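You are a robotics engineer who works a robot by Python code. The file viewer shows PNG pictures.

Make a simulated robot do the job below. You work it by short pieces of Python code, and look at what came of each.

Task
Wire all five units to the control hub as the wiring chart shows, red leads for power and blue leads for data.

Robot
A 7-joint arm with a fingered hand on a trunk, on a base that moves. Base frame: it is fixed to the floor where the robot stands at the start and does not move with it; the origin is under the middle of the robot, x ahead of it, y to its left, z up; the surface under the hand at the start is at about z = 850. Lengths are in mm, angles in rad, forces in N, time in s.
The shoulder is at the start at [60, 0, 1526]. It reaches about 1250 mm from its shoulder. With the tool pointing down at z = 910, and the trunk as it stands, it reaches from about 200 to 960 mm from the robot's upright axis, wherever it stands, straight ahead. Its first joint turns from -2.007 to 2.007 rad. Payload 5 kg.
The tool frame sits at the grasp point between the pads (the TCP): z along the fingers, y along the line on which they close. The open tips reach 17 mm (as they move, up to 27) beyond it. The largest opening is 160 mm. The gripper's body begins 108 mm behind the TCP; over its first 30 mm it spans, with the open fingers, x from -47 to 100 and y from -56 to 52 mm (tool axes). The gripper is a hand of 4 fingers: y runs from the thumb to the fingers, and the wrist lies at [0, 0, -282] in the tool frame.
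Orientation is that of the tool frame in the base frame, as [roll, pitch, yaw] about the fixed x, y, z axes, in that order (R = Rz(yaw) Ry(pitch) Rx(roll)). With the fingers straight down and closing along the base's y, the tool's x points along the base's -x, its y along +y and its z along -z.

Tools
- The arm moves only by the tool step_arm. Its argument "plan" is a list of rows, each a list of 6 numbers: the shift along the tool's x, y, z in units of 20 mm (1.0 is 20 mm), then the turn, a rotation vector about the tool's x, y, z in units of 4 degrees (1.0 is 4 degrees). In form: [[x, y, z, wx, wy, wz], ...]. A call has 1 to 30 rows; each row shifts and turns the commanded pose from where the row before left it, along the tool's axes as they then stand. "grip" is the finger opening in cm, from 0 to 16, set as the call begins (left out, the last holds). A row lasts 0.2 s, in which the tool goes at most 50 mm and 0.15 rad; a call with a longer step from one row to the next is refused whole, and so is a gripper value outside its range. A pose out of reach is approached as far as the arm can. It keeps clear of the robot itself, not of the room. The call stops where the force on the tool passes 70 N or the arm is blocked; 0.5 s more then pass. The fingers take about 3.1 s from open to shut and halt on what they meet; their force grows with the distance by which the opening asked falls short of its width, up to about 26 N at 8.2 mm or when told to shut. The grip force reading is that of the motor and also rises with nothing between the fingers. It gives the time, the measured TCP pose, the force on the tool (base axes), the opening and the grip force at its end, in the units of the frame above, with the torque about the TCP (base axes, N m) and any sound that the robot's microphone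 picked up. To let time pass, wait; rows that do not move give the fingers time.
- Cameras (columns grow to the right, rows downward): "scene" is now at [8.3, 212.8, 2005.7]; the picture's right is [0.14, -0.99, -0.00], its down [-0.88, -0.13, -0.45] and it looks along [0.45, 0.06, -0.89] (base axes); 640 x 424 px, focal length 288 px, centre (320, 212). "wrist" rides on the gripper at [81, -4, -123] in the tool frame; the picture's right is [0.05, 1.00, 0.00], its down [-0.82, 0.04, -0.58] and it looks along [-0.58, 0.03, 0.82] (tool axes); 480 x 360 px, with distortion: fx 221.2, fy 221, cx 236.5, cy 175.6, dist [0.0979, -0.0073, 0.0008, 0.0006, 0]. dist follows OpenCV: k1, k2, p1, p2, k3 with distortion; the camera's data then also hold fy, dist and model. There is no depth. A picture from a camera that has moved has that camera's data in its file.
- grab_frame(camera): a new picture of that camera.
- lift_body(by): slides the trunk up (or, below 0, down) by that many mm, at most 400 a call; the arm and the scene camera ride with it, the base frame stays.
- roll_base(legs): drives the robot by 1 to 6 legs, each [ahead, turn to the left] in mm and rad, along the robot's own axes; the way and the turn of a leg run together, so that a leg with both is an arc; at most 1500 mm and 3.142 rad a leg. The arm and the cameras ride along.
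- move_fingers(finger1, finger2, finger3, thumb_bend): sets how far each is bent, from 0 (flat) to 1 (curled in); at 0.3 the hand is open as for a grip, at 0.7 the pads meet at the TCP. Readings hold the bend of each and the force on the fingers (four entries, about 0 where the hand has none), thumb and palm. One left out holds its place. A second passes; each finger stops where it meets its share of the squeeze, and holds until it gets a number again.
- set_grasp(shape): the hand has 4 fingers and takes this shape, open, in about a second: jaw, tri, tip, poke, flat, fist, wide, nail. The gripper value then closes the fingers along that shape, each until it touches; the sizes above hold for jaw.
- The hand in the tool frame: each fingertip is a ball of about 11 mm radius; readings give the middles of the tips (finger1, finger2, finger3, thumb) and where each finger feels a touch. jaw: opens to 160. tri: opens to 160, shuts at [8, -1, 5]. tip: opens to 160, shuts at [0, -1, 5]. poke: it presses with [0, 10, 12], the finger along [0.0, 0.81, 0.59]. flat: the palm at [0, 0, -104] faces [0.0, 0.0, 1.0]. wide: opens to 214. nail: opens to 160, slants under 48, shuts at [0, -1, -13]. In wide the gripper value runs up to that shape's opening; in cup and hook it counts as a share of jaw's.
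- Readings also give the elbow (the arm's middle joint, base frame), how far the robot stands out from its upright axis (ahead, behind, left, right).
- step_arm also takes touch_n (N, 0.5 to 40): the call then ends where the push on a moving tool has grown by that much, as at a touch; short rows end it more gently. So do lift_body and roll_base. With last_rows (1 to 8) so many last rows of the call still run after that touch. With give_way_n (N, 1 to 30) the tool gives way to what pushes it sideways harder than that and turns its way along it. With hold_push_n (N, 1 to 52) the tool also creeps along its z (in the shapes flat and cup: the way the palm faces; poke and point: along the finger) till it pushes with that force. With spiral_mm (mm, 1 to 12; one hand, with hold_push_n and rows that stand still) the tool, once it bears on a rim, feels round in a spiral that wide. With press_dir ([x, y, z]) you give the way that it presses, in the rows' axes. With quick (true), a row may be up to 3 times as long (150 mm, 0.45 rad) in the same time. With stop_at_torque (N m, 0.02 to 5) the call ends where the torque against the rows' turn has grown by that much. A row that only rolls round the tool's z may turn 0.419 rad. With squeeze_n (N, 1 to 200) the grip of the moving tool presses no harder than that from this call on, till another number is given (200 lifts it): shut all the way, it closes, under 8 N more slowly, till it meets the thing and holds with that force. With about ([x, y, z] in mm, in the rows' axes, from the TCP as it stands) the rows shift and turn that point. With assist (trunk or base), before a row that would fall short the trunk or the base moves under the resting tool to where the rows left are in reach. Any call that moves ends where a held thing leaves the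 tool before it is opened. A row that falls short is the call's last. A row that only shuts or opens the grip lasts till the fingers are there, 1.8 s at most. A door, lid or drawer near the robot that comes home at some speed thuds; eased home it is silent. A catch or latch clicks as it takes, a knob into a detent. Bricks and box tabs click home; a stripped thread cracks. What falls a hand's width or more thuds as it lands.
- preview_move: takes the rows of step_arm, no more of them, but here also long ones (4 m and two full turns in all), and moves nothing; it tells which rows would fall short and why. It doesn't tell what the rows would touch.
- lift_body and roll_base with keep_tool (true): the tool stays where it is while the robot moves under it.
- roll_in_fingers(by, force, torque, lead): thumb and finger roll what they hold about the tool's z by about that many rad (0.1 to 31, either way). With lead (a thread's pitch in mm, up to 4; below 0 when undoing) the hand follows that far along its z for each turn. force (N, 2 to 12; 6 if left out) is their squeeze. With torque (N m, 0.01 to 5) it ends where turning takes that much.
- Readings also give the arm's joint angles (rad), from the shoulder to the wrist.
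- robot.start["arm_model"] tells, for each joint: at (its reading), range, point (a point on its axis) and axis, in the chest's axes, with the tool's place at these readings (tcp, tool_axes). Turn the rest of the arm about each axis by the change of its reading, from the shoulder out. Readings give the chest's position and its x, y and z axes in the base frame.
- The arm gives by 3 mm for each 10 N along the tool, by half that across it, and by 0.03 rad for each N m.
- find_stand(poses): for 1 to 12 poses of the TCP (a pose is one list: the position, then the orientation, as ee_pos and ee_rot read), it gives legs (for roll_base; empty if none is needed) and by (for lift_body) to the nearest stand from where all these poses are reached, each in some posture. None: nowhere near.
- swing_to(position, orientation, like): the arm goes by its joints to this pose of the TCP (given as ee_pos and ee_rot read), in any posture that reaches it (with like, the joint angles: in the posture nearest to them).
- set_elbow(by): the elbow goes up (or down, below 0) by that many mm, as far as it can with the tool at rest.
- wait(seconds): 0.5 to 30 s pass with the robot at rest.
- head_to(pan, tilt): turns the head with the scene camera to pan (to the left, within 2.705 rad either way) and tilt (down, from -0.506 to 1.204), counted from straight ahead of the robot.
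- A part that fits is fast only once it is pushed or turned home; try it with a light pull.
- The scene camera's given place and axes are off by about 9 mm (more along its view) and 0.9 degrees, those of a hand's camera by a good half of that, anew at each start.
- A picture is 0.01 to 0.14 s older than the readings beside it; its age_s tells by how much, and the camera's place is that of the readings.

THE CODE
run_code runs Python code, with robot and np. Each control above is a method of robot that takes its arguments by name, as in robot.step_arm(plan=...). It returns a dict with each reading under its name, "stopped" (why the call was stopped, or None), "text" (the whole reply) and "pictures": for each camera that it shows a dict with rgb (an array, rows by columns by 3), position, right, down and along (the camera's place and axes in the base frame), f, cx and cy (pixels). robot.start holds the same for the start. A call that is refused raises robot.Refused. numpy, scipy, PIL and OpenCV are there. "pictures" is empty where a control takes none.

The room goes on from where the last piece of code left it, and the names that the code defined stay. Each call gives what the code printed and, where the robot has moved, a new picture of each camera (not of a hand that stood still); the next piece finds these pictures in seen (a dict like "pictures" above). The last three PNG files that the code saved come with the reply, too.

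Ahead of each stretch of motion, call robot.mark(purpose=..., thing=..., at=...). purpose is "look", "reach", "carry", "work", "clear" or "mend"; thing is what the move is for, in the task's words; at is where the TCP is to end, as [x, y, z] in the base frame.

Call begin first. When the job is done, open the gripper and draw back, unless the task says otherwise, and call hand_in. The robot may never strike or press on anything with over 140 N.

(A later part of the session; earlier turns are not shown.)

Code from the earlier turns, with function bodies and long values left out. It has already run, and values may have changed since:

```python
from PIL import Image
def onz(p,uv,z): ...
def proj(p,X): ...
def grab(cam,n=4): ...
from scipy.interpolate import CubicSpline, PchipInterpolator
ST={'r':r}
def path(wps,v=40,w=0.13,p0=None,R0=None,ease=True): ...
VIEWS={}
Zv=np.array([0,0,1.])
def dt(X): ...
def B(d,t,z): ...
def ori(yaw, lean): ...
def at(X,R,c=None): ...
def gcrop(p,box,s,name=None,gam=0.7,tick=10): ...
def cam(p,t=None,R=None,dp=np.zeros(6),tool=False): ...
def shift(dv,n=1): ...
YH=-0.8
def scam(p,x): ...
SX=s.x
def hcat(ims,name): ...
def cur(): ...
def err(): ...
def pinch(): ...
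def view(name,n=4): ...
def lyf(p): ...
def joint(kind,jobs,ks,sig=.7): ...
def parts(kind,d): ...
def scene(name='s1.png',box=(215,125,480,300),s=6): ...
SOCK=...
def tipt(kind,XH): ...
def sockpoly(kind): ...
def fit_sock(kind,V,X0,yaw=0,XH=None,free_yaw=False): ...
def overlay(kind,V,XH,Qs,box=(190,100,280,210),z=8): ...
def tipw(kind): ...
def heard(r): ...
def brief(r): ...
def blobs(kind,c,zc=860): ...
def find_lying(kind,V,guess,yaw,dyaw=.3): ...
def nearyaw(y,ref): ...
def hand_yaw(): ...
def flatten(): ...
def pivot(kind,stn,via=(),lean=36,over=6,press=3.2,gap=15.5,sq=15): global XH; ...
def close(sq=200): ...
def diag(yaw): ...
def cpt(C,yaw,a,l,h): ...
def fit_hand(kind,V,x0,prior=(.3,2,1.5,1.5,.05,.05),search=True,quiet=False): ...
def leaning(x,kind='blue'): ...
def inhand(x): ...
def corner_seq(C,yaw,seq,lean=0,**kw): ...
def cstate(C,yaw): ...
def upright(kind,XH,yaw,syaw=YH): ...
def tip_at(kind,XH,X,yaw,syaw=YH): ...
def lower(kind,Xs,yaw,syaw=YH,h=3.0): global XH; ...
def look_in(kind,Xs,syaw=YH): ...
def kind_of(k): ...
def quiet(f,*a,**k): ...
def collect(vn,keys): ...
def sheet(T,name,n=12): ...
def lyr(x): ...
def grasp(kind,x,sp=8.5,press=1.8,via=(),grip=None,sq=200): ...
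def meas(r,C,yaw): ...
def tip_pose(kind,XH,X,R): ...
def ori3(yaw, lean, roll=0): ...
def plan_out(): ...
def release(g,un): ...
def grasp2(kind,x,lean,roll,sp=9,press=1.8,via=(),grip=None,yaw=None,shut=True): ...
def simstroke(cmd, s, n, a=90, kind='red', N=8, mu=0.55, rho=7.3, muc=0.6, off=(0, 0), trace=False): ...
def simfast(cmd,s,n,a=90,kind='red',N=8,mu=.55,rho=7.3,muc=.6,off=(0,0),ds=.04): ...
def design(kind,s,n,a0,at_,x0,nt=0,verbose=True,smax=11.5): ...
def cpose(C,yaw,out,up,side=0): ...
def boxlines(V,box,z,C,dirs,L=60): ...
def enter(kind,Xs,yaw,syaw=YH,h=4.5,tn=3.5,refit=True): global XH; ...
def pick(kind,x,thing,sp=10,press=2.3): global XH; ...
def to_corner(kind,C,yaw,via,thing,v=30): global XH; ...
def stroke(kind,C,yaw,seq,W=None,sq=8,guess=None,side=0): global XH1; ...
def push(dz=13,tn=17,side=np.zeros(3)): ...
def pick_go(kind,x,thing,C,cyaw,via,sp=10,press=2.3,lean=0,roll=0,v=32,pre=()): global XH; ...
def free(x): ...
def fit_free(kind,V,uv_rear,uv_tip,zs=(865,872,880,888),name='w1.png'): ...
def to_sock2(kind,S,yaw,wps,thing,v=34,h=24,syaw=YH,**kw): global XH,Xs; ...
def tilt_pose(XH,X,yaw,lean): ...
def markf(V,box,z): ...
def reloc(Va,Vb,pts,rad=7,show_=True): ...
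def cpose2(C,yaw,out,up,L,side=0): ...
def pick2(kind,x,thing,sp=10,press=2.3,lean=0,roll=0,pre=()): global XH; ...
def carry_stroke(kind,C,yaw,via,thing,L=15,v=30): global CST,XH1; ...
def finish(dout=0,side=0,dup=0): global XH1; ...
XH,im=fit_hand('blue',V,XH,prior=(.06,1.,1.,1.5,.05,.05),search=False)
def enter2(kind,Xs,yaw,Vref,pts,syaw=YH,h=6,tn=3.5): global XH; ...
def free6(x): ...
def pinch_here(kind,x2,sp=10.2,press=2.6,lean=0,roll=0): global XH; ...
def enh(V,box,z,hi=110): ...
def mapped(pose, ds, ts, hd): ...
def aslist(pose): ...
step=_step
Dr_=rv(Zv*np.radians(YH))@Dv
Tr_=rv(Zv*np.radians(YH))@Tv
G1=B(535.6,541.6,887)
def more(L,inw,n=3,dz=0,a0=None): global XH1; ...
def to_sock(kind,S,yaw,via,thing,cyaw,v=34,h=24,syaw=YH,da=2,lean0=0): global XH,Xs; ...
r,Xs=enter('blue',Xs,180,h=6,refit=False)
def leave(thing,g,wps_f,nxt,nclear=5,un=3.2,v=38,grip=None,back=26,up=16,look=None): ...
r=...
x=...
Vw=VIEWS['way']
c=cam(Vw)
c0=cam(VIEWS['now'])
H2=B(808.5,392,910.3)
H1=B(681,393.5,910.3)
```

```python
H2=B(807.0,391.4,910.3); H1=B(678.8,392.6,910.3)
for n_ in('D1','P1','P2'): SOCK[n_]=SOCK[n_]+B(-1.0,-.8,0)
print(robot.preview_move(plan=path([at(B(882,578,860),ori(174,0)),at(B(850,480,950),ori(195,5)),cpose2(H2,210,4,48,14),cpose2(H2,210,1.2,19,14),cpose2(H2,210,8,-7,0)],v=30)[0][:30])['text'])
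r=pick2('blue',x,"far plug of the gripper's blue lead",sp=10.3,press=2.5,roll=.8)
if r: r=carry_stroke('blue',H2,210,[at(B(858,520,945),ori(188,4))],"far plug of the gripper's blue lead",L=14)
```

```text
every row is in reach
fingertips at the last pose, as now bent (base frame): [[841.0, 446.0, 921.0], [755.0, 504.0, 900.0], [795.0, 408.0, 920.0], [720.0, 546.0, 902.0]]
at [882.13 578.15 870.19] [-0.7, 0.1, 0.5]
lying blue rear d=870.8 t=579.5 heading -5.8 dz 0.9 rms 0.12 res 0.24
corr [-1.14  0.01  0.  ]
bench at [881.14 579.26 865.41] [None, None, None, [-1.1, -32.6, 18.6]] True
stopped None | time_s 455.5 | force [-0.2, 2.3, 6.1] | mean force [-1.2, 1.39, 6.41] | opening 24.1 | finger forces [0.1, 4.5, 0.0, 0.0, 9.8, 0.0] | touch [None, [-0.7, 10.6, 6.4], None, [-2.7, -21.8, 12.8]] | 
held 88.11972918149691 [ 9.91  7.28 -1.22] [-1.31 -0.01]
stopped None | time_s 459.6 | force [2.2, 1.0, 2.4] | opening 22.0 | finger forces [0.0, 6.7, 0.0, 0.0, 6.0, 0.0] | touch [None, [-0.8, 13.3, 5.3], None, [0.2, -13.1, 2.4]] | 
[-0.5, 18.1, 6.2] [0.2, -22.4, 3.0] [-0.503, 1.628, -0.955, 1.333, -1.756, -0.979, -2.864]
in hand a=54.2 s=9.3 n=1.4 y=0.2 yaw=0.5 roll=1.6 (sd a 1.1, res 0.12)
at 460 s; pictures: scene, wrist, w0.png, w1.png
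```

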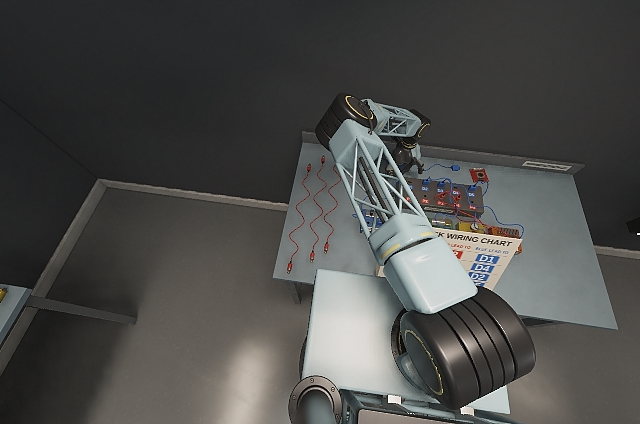

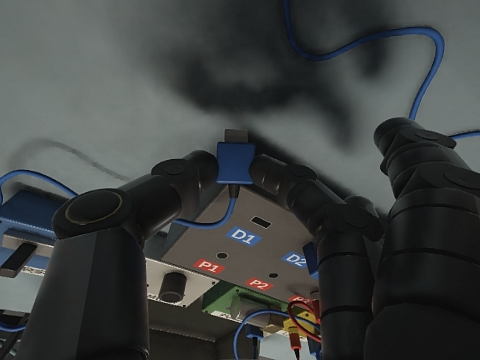

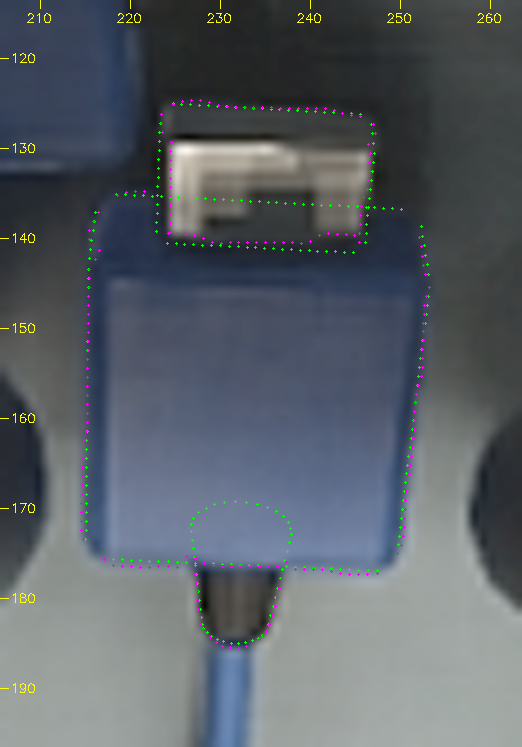

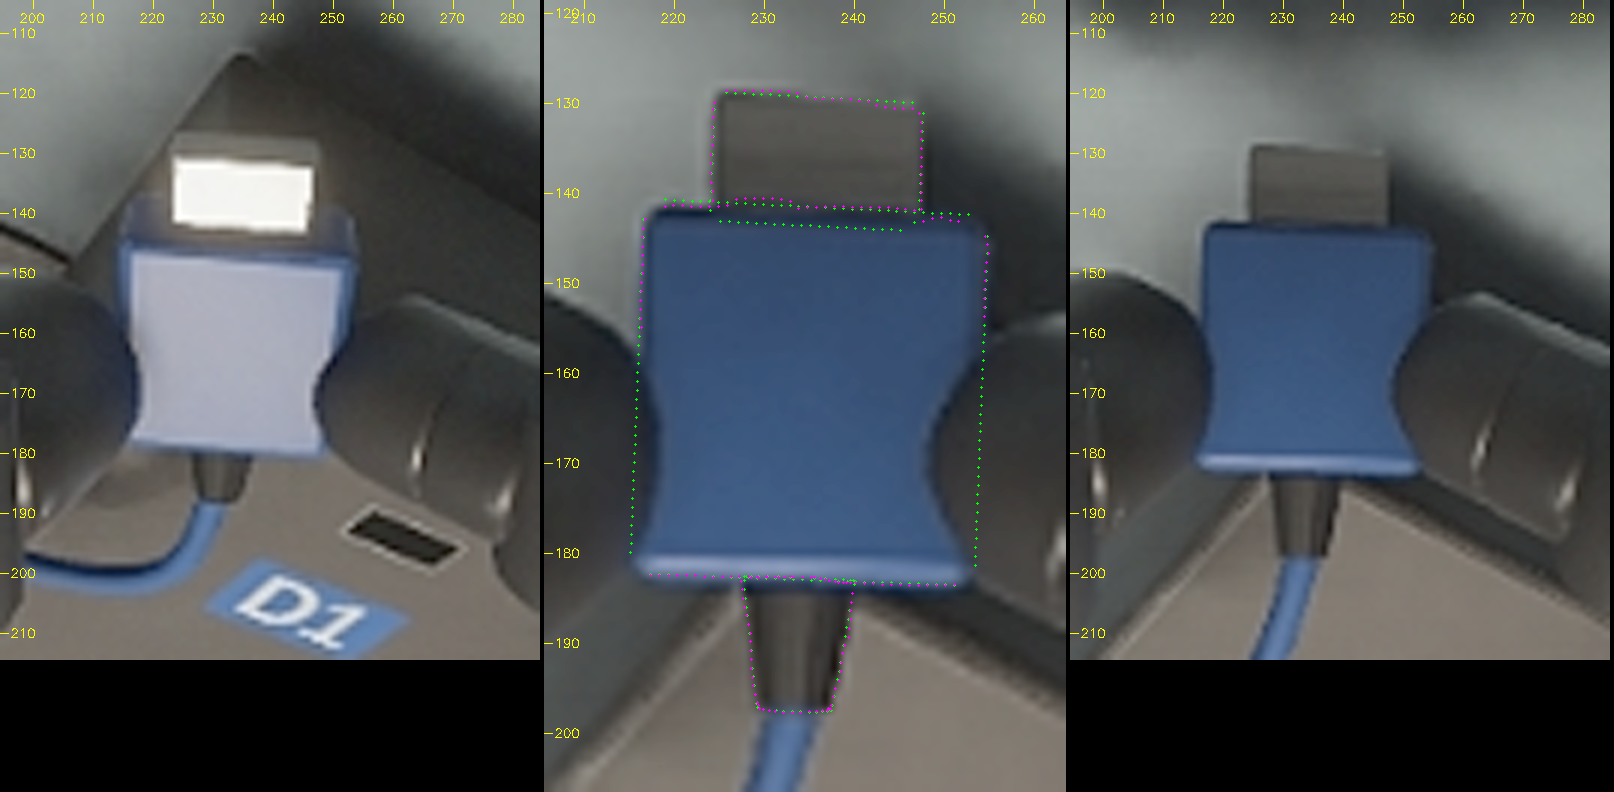

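```python
r=finish(dout=0); print(r['joint angles'], r["joints allow a turn about the tool's z of"])
```

```text
stopped None | time_s 460.9 | force [1.3, 1.1, 0.5] | opening 21.0 | finger forces [0.0, 4.6, 0.0, 0.0, 4.3, 0.0] | touch [None, [0.4, 11.0, 4.4], None, [0.3, -14.9, 2.9]] | 
measured P out 6.5 up -6.0 side 1.7
[-0.3, 16.0, 5.0] [-0.5, -22.1, 2.6]
in hand a=13.5 s=8.9 n=-2.3 y=-1.5 yaw=1.2 roll=0.8 (sd a 0.6, res 0.09)
[-0.496, 1.607, -0.909, 1.398, -1.663, -0.911, -2.971] [5.934, 0.0]
at 461 s; pictures: scene, wrist, w1.png
```

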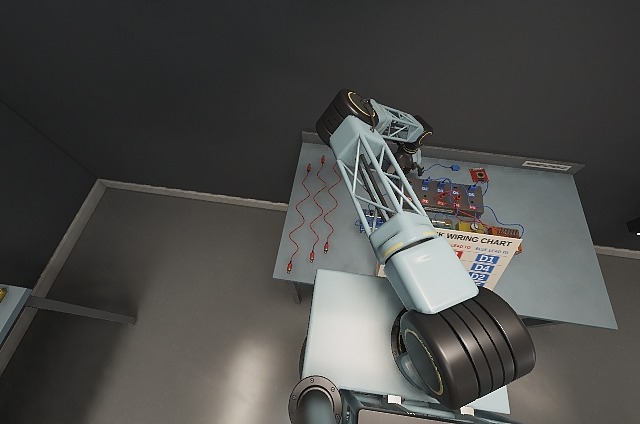

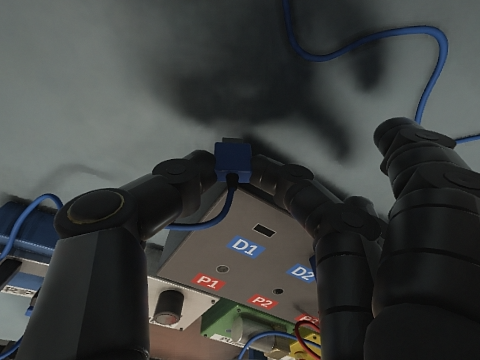

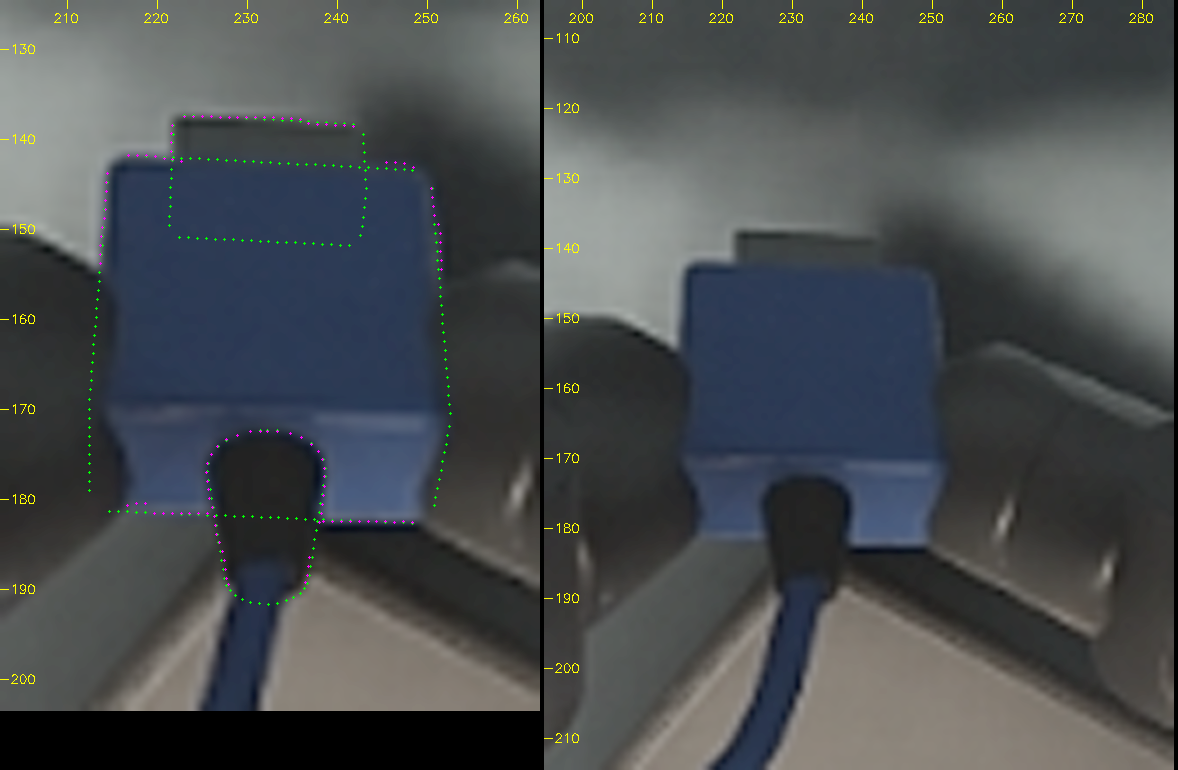

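```python
r=to_sock('blue',SOCK['D1'],180,[at(B(818,398,958),ori(200,4)),at(B(796,362,975),ori(186,13))],"gripper's blue plug, to D1",207,v=32,da=4)
```

```text
stopped None | time_s 465.2 | force [-0.7, -0.5, 0.4] | opening 18.4 | finger forces [0.0, 22.6, 0.0, 0.1, 22.5, 0.0] | touch [None, [0.3, 11.1, 5.7], None, [0.1, -14.7, 2.6]] | 
[[29.7, 94.9, 3.9], [-0.3, 16.0, 5.0], [-30.4, 93.9, 3.5], [0.7, -20.1, 2.2]] [-0.421, 1.627, -1.037, 1.265, -1.93, -1.251, -2.288] [454.1, 696.1, 1463.5]
in hand a=15.1 s=7.5 n=-1.6 y=-1.6 yaw=1.8 roll=1.2 (sd a 0.6, res 0.13)
socket [781.66 343.47 910.3 ] off map [-0.31 -0.33] yaw -1.2 grow -0.07 n 79 score 6.4
at 465 s; pictures: scene, wrist, w1.png
```

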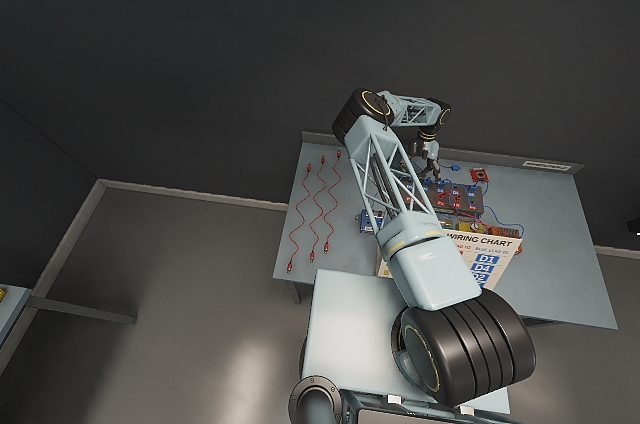

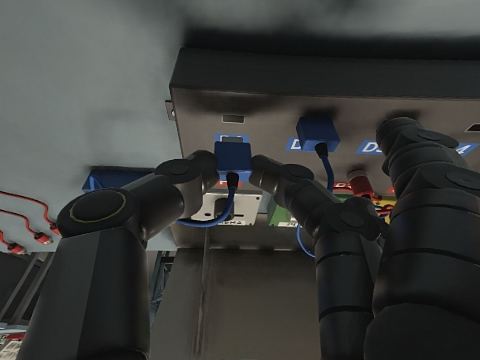

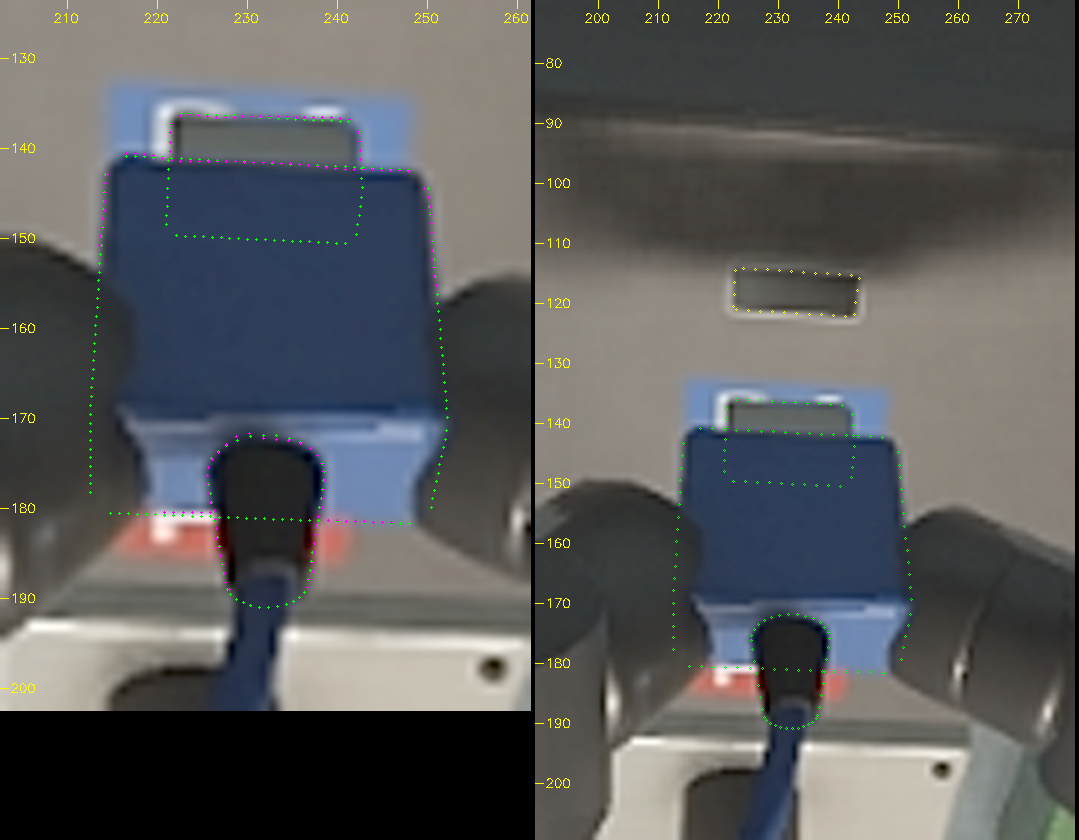

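```python
robot.mark(purpose='work',thing="gripper's blue plug into D1",at=[float(v) for v in tip_at('blue',XH,Xs-Zv*8.7,180)[0]])
r,Xs=enter('blue',Xs,180,h=6)
```

```text
in hand a=15.7 s=7.6 n=-1.7 y=-1.7 yaw=1.9 roll=2.0 (sd a 0.6, res 0.11)
socket [776.6  343.21 910.3 ] off map [-5.06 -0.25] yaw -0.8 grow 0.00 n 0 score 3.9
correction [-0.34 -0.31 -3.52]
stopped stopped in row 4: the force on the tool changed by as much as was asked; the commanded pose now lies on the row's line, as far along as the tool got | time_s 467.8 | force [-1.2, 0.4, 0.3] | opening 18.4 | finger forces [0.0, 22.8, 0.0, 0.0, 23.0, 0.1] | touch [None, [0.4, 10.4, 5.1], None, [-1.1, -14.7, 2.7]] | 
in hand a=14.1 s=7.7 n=-1.8 y=-1.6 yaw=1.9 roll=1.3 (sd a 0.8, res 0.07)
tip-socket [ 0.37  0.09 -1.46]
at 468 s; pictures: scene, wrist, w1.png
```

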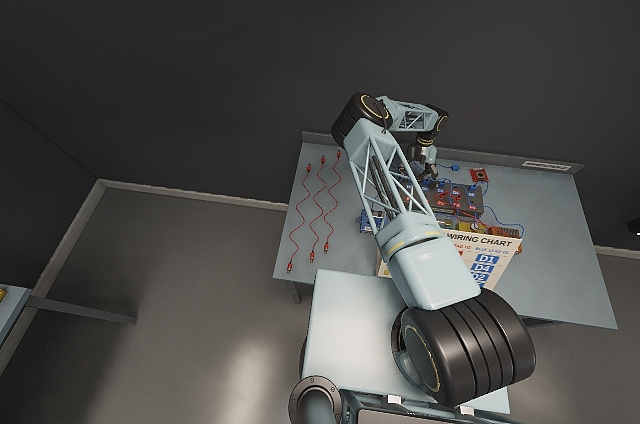

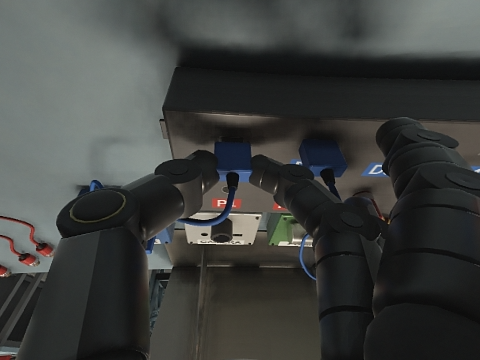

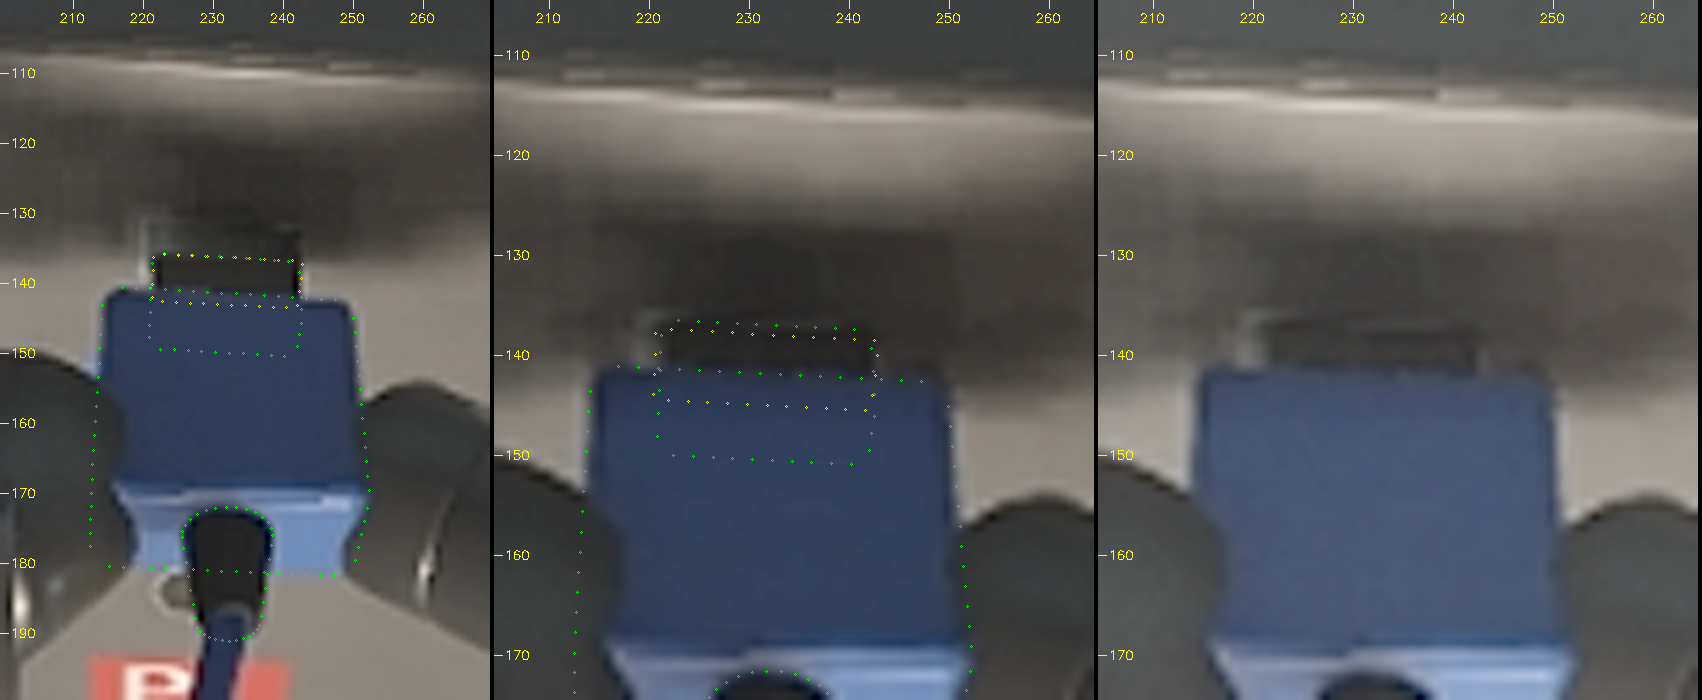

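```python
r=push(11.5,tn=15); print(pinch()); S=scene(box=(270,110,540,300),s=6)
```

```text
stopped None | time_s 469.2 | force [-1.2, 1.6, 9.2] | opening 18.6 | finger forces [0.0, 23.8, 0.0, 0.0, 25.8, 0.1] | touch [None, [-0.7, 11.0, 3.5], None, [0.4, -15.2, 2.9]] | 
['heard: snap']
[781.04 342.5  928.35]
at 469 s; pictures: scene, wrist, w1.png, s1.png
```

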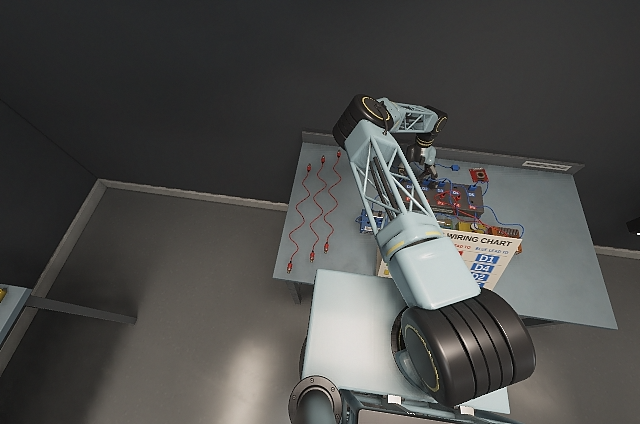

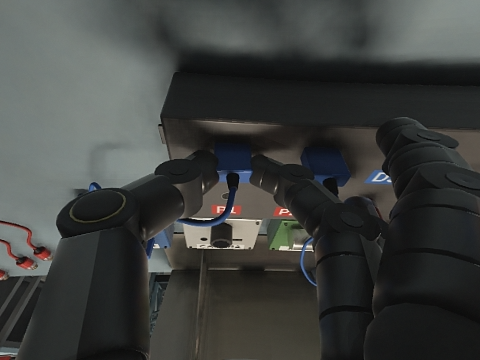

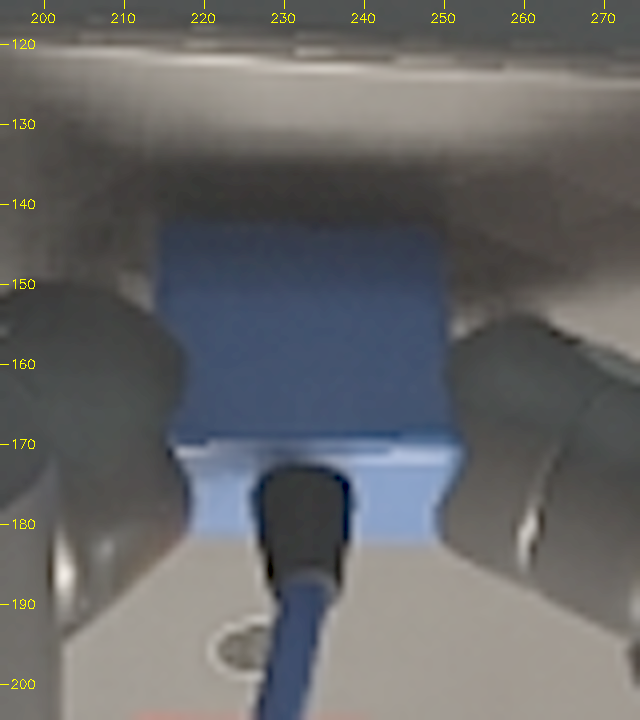

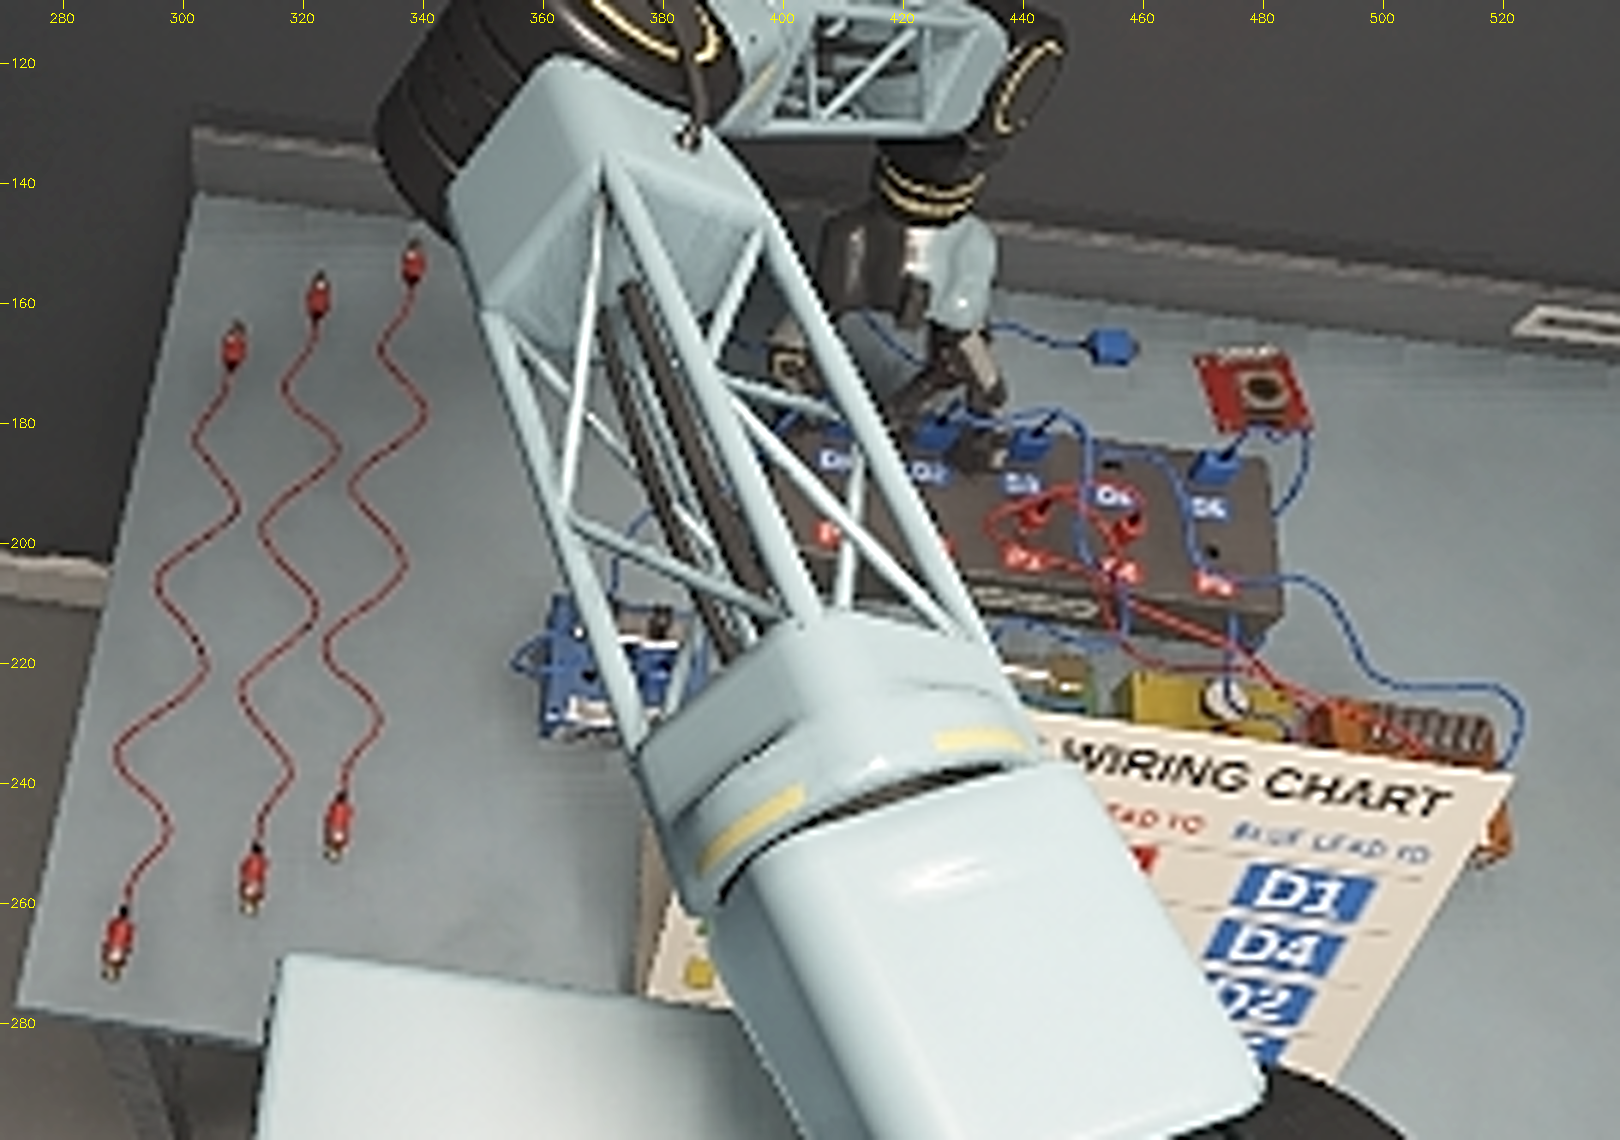

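```python
r=leave("gripper's blue plug in D1",3.2,[at(B(775,365,1030),ori(172,8)),at(B(680,520,1040),ori(105,0)),at(B(540,650,1005),ori(28,0)),at(B(468,673,918),ori(0,0))],"near plug of the pump's red lead",un=2.7,back=14,up=28,grip=2.5,look=B(700,495,1044))
if r:
    V=view('n'); x,im=find_lying('red',V,np.array([452,673]),-180); Image.fromarray(im).save('w0.png')
    gcrop(VIEWS['way'],(0,0,480,360),3,'w1.png',gam=.6,tick=40)
```

```text
stopped None | time_s 471.0 | force [-0.2, 0.9, 1.0] | mean force [0.09, 0.73, 1.84] | opening 31.2 | finger forces [0.0, 1.9, 0.1, 0.1, 0.0, 0.0] | touch [None, [2.4, 51.6, -3.5], None, None] | 
stopped None | time_s 477.5 | force [1.1, -0.3, -0.1] | opening 24.5 | finger forces [0.0, 0.0, 0.0, 0.1, 0.1, 0.0] | 
[-1.194, 1.4, -0.606, 2.122, -1.112, -0.67, 0.513] [143.9, 932.4, 1574.8] [466.45 672.65 915.63]
lying red rear d=463.3 t=671.5 heading -180.0 dz -0.1 rms 0.05 res 0.16
at 477 s; pictures: scene, wrist, w0.png, w1.png
```

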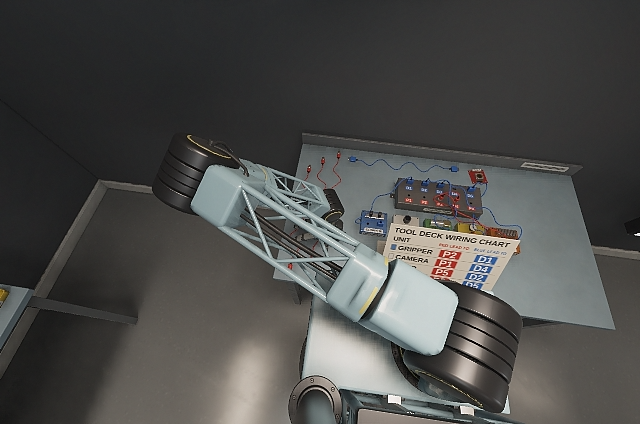

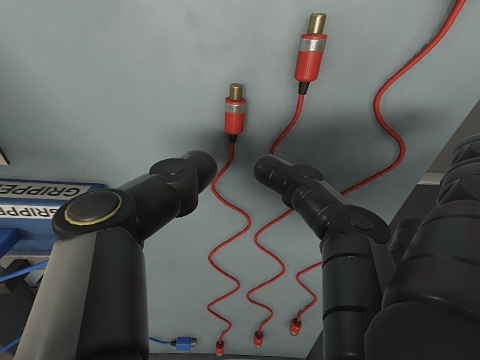

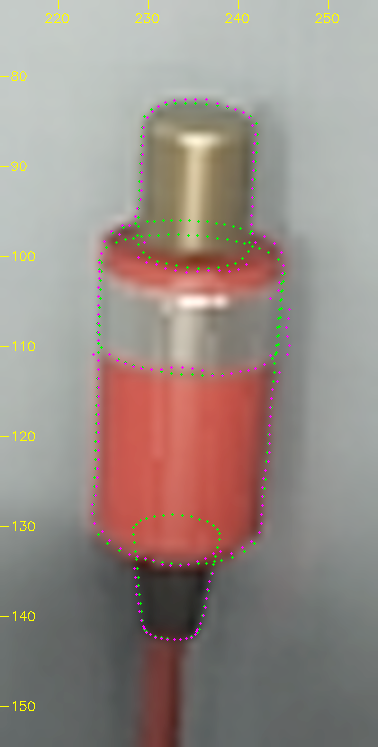

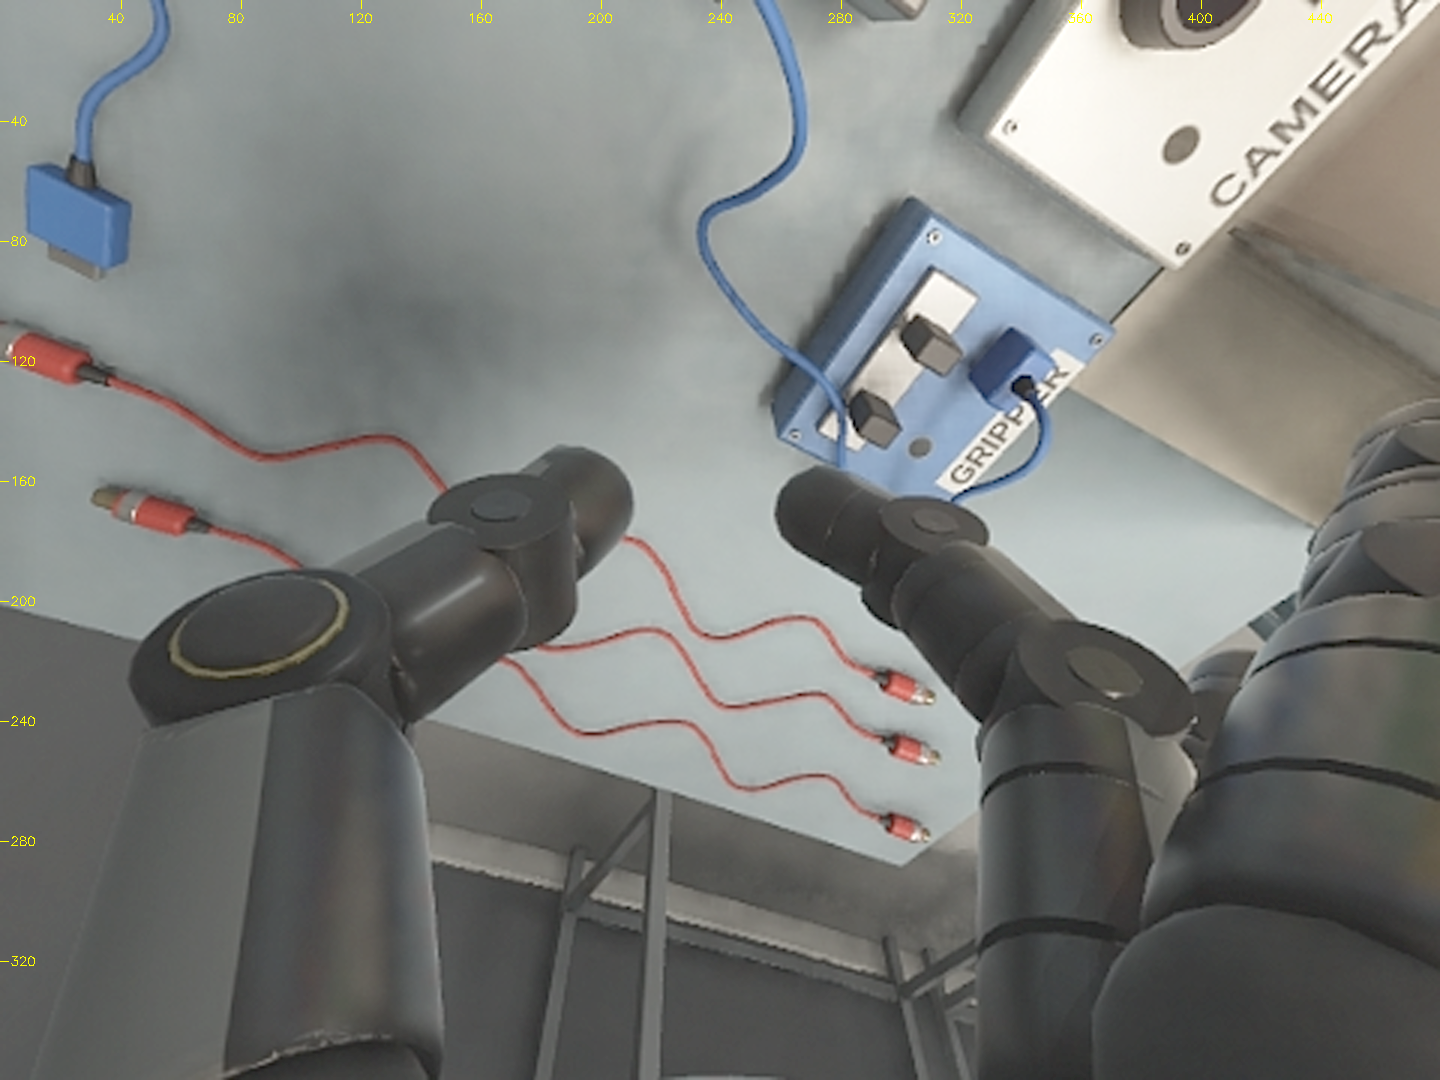

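```python
VIEWS['way1']=VIEWS['way']
S0_=grab('scene',4); gcrop(S0_,(345,165,445,245),14,'s1.png',gam=.9,tick=10); S=scam(S0_,SX)
print('scene check', proj(S,SOCK['GP']),proj(S,G1),proj(S,H1),proj(S,H2))
gcrop(V,(0,150,180,360),5,'w1.png',gam=.55)
```

```text
scene check [366.97 222.69] [359.19 229.55] [396.93 201.42] [397.68 176.69]
at 477 s; pictures: s1.png, w1.png
```

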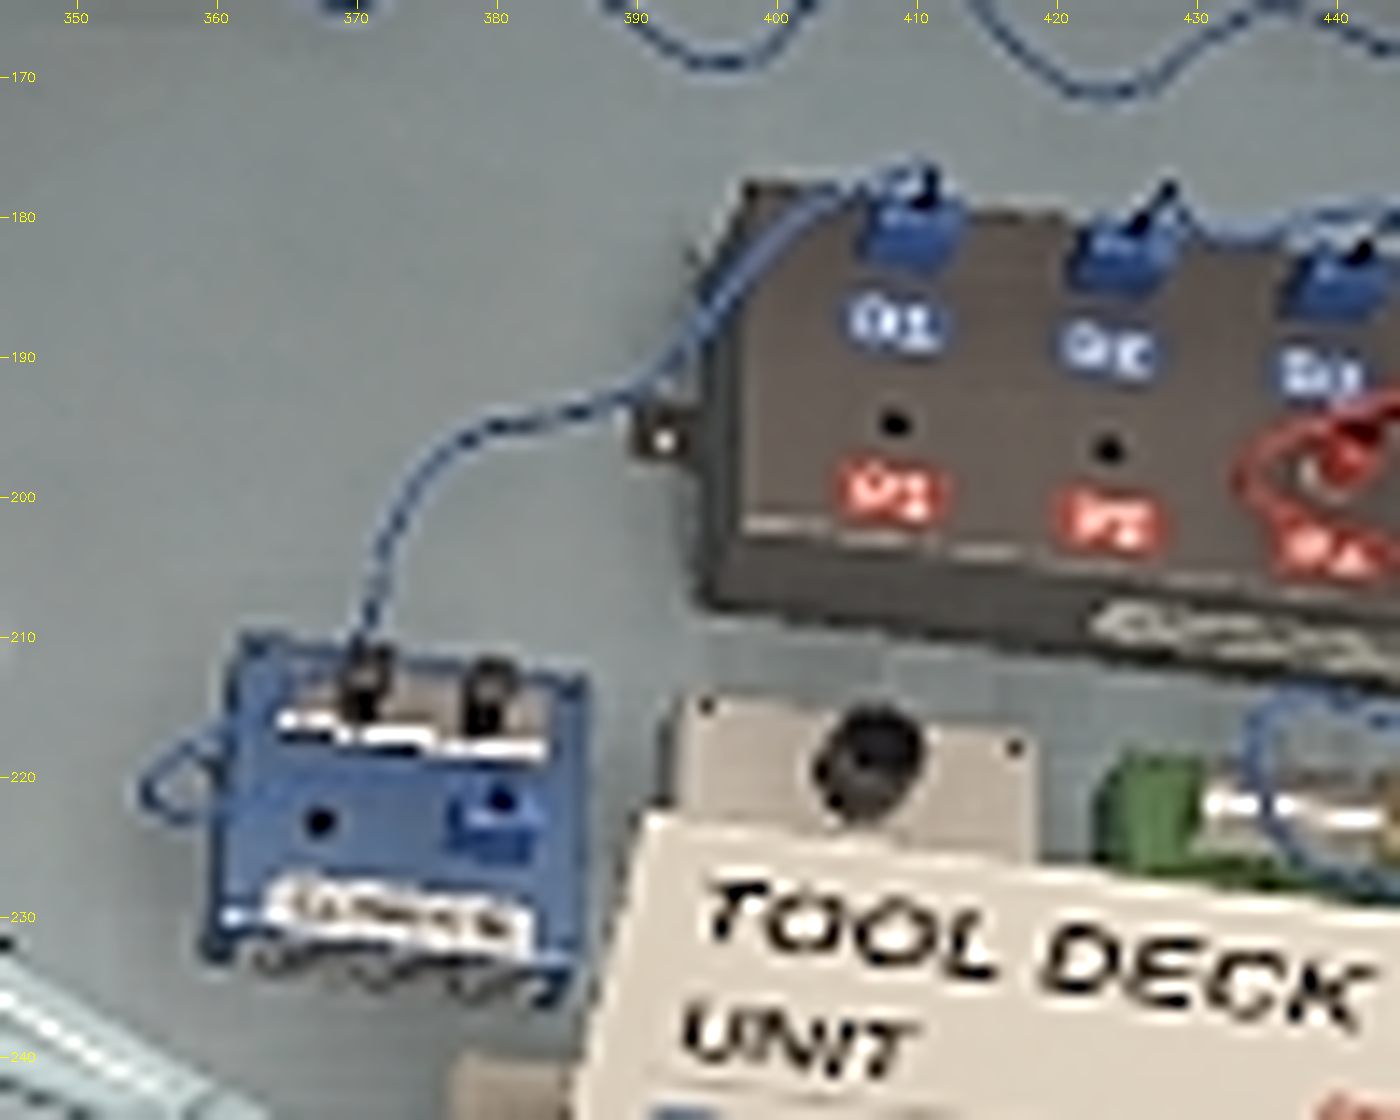

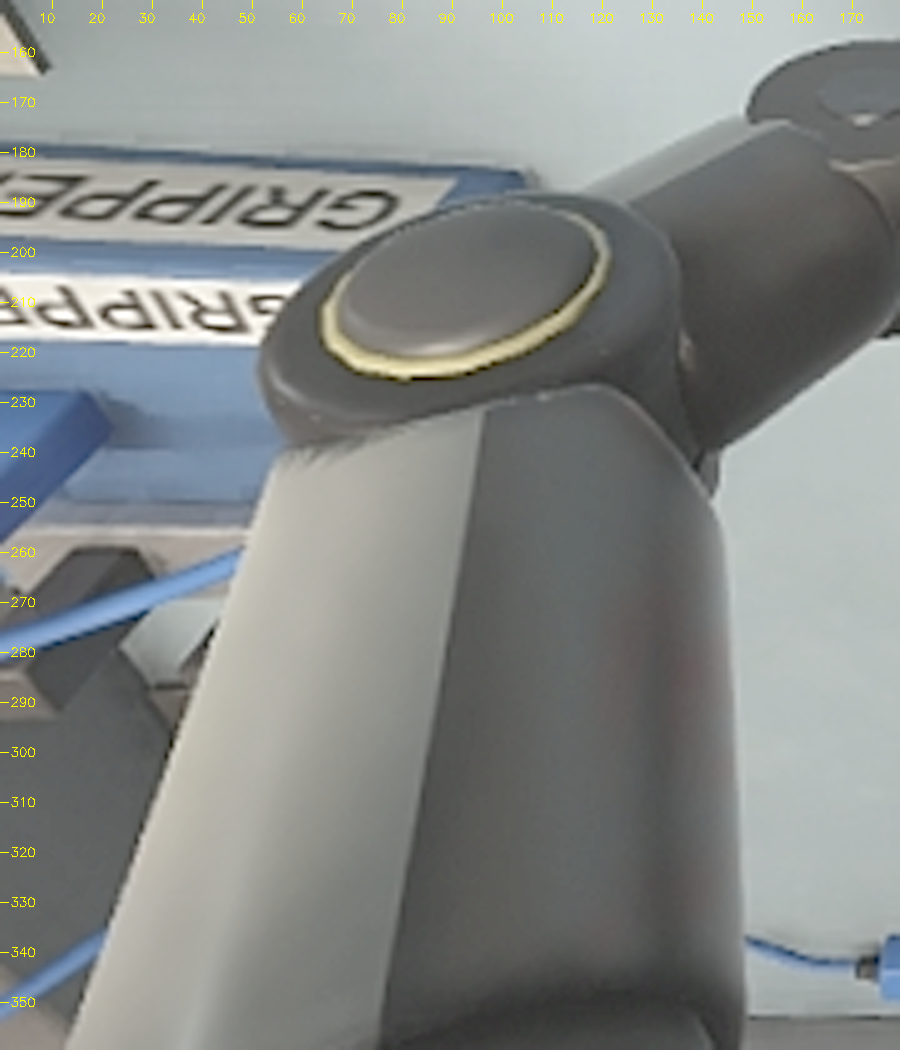

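```python
def dens(pts,n=200):
    pts=np.array(pts,float); s=np.r_[0,np.cumsum(np.linalg.norm(np.diff(pts,axis=0),axis=1))]; return PchipInterpolator(s,pts)(np.linspace(0,s[-1],n))
def curve3(ca,pa,cb,pb,zr=(852,1010)):
    Pb=dens(pb); out=[]
    for uv in pa:
        zs=np.arange(zr[0],zr[1],1.); X=np.array([onz(ca,np.array(uv,float),z) for z in zs]); q=proj(cb,X); e=np.linalg.norm(q[:,None]-Pb[None],axis=2).min(1)
        loc=[i for i in range(1,len(e)-1) if e[i]<=e[i-1] and e[i]<=e[i+1] and e[i]<2]; print(uv,[(dt(X[i]).round(0).tolist(),round(e[i],1)) for i in loc])
cw=cam(VIEWS['way1']); cn=cam(V)
sc_=[(365,224.5),(360,223.3),(356,223),(355,220.5),(358,217.7),(361,216.5),(366,214),(370.5,210),(371.5,204),(374,199),(379,195),(390,192.5),(395,187),(402,179),(410,177)]
curve3(cw,[(335,161),(317,166),(280,156),(280,138),(274,127),(262,117),(245,100),(234,80),(252,63),(265,45),(262,15)],S,[(u-.4,v-.6) for u,v in sc_])
curve3(cw,[(346,135),(349,143),(346,152),(335,161),(317,166)],cn,[(-50,298),(0,280),(49,260),(90,244)])
for z in(890,905,920,935): print(z,dt(onz(S,np.array([354.6,220.]),z)),dt(onz(S,np.array([356,222.4]),z)))
```

```text
(335, 161) []
(317, 166) [([553.0, 520.0, 907.0], np.float64(0.8))]
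(280, 156) [([582.0, 552.0, 855.0], np.float64(0.1)), ([600.0, 537.0, 892.0], np.float64(0.1)), ([636.0, 507.0, 964.0], np.float64(0.2)), ([637.0, 506.0, 966.0], np.float64(0.1)), ([638.0, 505.0, 968.0], np.float64(0.1)), ([639.0, 504.0, 971.0], np.float64(0.1)), ([640.0, 503.0, 973.0], np.float64(0.0)), ([642.0, 502.0, 976.0], np.float64(0.0)), ([643.0, 501.0, 978.0], np.float64(0.1)), ([644.0, 500.0, 981.0], np.float64(0.2)), ([645.0, 499.0, 983.0], np.float64(0.3))]
(280, 138) [([618.0, 512.0, 895.0], np.float64(0.1)), ([619.0, 512.0, 897.0], np.float64(0.1)), ([620.0, 511.0, 899.0], np.float64(0.2)), ([628.0, 505.0, 918.0], np.float64(0.1)), ([658.0, 482.0, 987.0], np.float64(0.1))]
(274, 127) [([628.0, 508.0, 880.0], np.float64(0.2)), ([629.0, 507.0, 883.0], np.float64(0.1)), ([630.0, 506.0, 885.0], np.float64(0.1)), ([631.0, 506.0, 887.0], np.float64(0.2)), ([631.0, 505.0, 889.0], np.float64(0.2)), ([632.0, 504.0, 891.0], np.float64(0.3)), ([633.0, 504.0, 894.0], np.float64(0.2)), ([634.0, 503.0, 896.0], np.float64(0.1)), ([635.0, 502.0, 898.0], np.float64(0.0)), ([636.0, 502.0, 900.0], np.float64(0.2)), ([665.0, 479.0, 977.0], np.float64(0.0))]
(262, 117) [([653.0, 501.0, 889.0], np.float64(0.1)), ([653.0, 500.0, 891.0], np.float64(0.2)), ([663.0, 492.0, 922.0], np.float64(1.7)), ([663.0, 491.0, 924.0], np.float64(1.7)), ([664.0, 491.0, 926.0], np.float64(1.7)), ([673.0, 482.0, 957.0], np.float64(0.0))]
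(245, 100) [([678.0, 498.0, 868.0], np.float64(0.3)), ([679.0, 497.0, 871.0], np.float64(0.2)), ([679.0, 497.0, 873.0], np.float64(0.0)), ([680.0, 496.0, 876.0], np.float64(0.1)), ([680.0, 495.0, 878.0], np.float64(0.2)), ([681.0, 495.0, 881.0], np.float64(0.3)), ([681.0, 494.0, 883.0], np.float64(0.3)), ([682.0, 493.0, 886.0], np.float64(0.4)), ([682.0, 493.0, 889.0], np.float64(0.4)), ([683.0, 492.0, 891.0], np.float64(0.5)), ([683.0, 491.0, 894.0], np.float64(0.5)), ([684.0, 491.0, 896.0], np.float64(0.5)), ([684.0, 490.0, 899.0], np.float64(0.5)), ([685.0, 490.0, 901.0], np.float64(0.5)), ([685.0, 489.0, 903.0], np.float64(0.4)), ([686.0, 488.0, 908.0], np.float64(0.3)), ([687.0, 487.0, 911.0], np.float64(0.3)), ([687.0, 487.0, 913.0], np.float64(0.2)), ([688.0, 486.0, 916.0], np.float64(0.1)), ([688.0, 485.0, 918.0], np.float64(0.1)), ([689.0, 485.0, 921.0], np.float64(0.2))]
(234, 80) [([701.0, 485.0, 857.0], np.float64(1.0)), ([702.0, 485.0, 860.0], np.float64(1.0)), ([702.0, 484.0, 863.0], np.float64(1.0)), ([702.0, 484.0, 866.0], np.float64(1.0)), ([703.0, 483.0, 871.0], np.float64(0.9)), ([705.0, 479.0, 888.0], np.float64(0.4)), ([705.0, 479.0, 891.0], np.float64(0.3)), ([705.0, 478.0, 894.0], np.float64(0.1)), ([706.0, 478.0, 897.0], np.float64(0.1))]
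(252, 63) [([701.0, 450.0, 929.0], np.float64(0.1))]
(265, 45) [([700.0, 432.0, 944.0], np.float64(0.1)), ([701.0, 432.0, 946.0], np.float64(0.1))]
(262, 15) [([715.0, 418.0, 959.0], np.float64(0.3)), ([715.0, 418.0, 962.0], np.float64(0.2)), ([715.0, 418.0, 965.0], np.float64(0.0)), ([715.0, 418.0, 967.0], np.float64(0.2))]
(346, 135) []
(349, 143) []
(346, 152) []
(335, 161) [([565.0, 492.0, 942.0], np.float64(0.7))]
(317, 166) [([566.0, 513.0, 925.0], np.float64(0.6))]
890 [575.52 564.48 890.  ] [565.17 557.7  890.  ]
905 [568.32 565.56 905.  ] [558.11 558.87 905.  ]
920 [561.12 566.65 920.  ] [551.05 560.05 920.  ]
935 [553.92 567.73 935.  ] [543.99 561.22 935.  ]
at 477 s; pictures: none, as the robot has not moved
```

```python
r=pick2('red',x,"near plug of the pump's red lead",sp=10.4,press=2.5)
if r: r=carry_stroke('red',G1,-38,[at(B(485,620,935),ori(-18,5))],"near plug of the pump's red lead",L=14)
```

```text
at [453.55 671.16 870.36] [-0.8, 0.4, -0.3]
lying red rear d=463.2 t=672.2 heading -180.1 dz 0.3 rms 0.07 res 0.22
corr [-0.78  1.35  0.  ]
bench at [453.24 671.88 864.49] [None, [0.5, 21.2, 19.5], None, [-0.1, -26.6, 18.5]] True
stopped None | time_s 482.3 | force [0.5, -1.0, 3.8] | mean force [0.27, -1.26, 4.45] | opening 13.6 | finger forces [0.0, 20.7, 0.0, 0.0, 22.6, 0.0] | touch [None, [0.0, 5.6, 6.5], None, [0.2, -12.3, 9.1]] | 
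held 89.85441665669772 [10.77  5.07 -1.71] [-0.23  0.  ]
stopped None | time_s 486.2 | force [-1.7, 1.3, 0.3] | opening 12.0 | finger forces [0.1, 5.4, 0.0, 0.0, 4.8, 0.1] | touch [None, [-0.8, 8.9, 6.2], None, [-0.8, -6.8, 5.4]] | 
[-1.1, 14.0, 5.5] [0.1, -16.6, 3.2] [-0.915, 1.477, -0.559, 2.072, -0.887, -0.585, 0.756]
in hand a=60.3 s=9.5 n=4.2 y=-1.6 yaw=-2.2 roll=-0.0 (sd a 1.7, res 0.45)
at 487 s; pictures: scene, wrist, w0.png, w1.png
```

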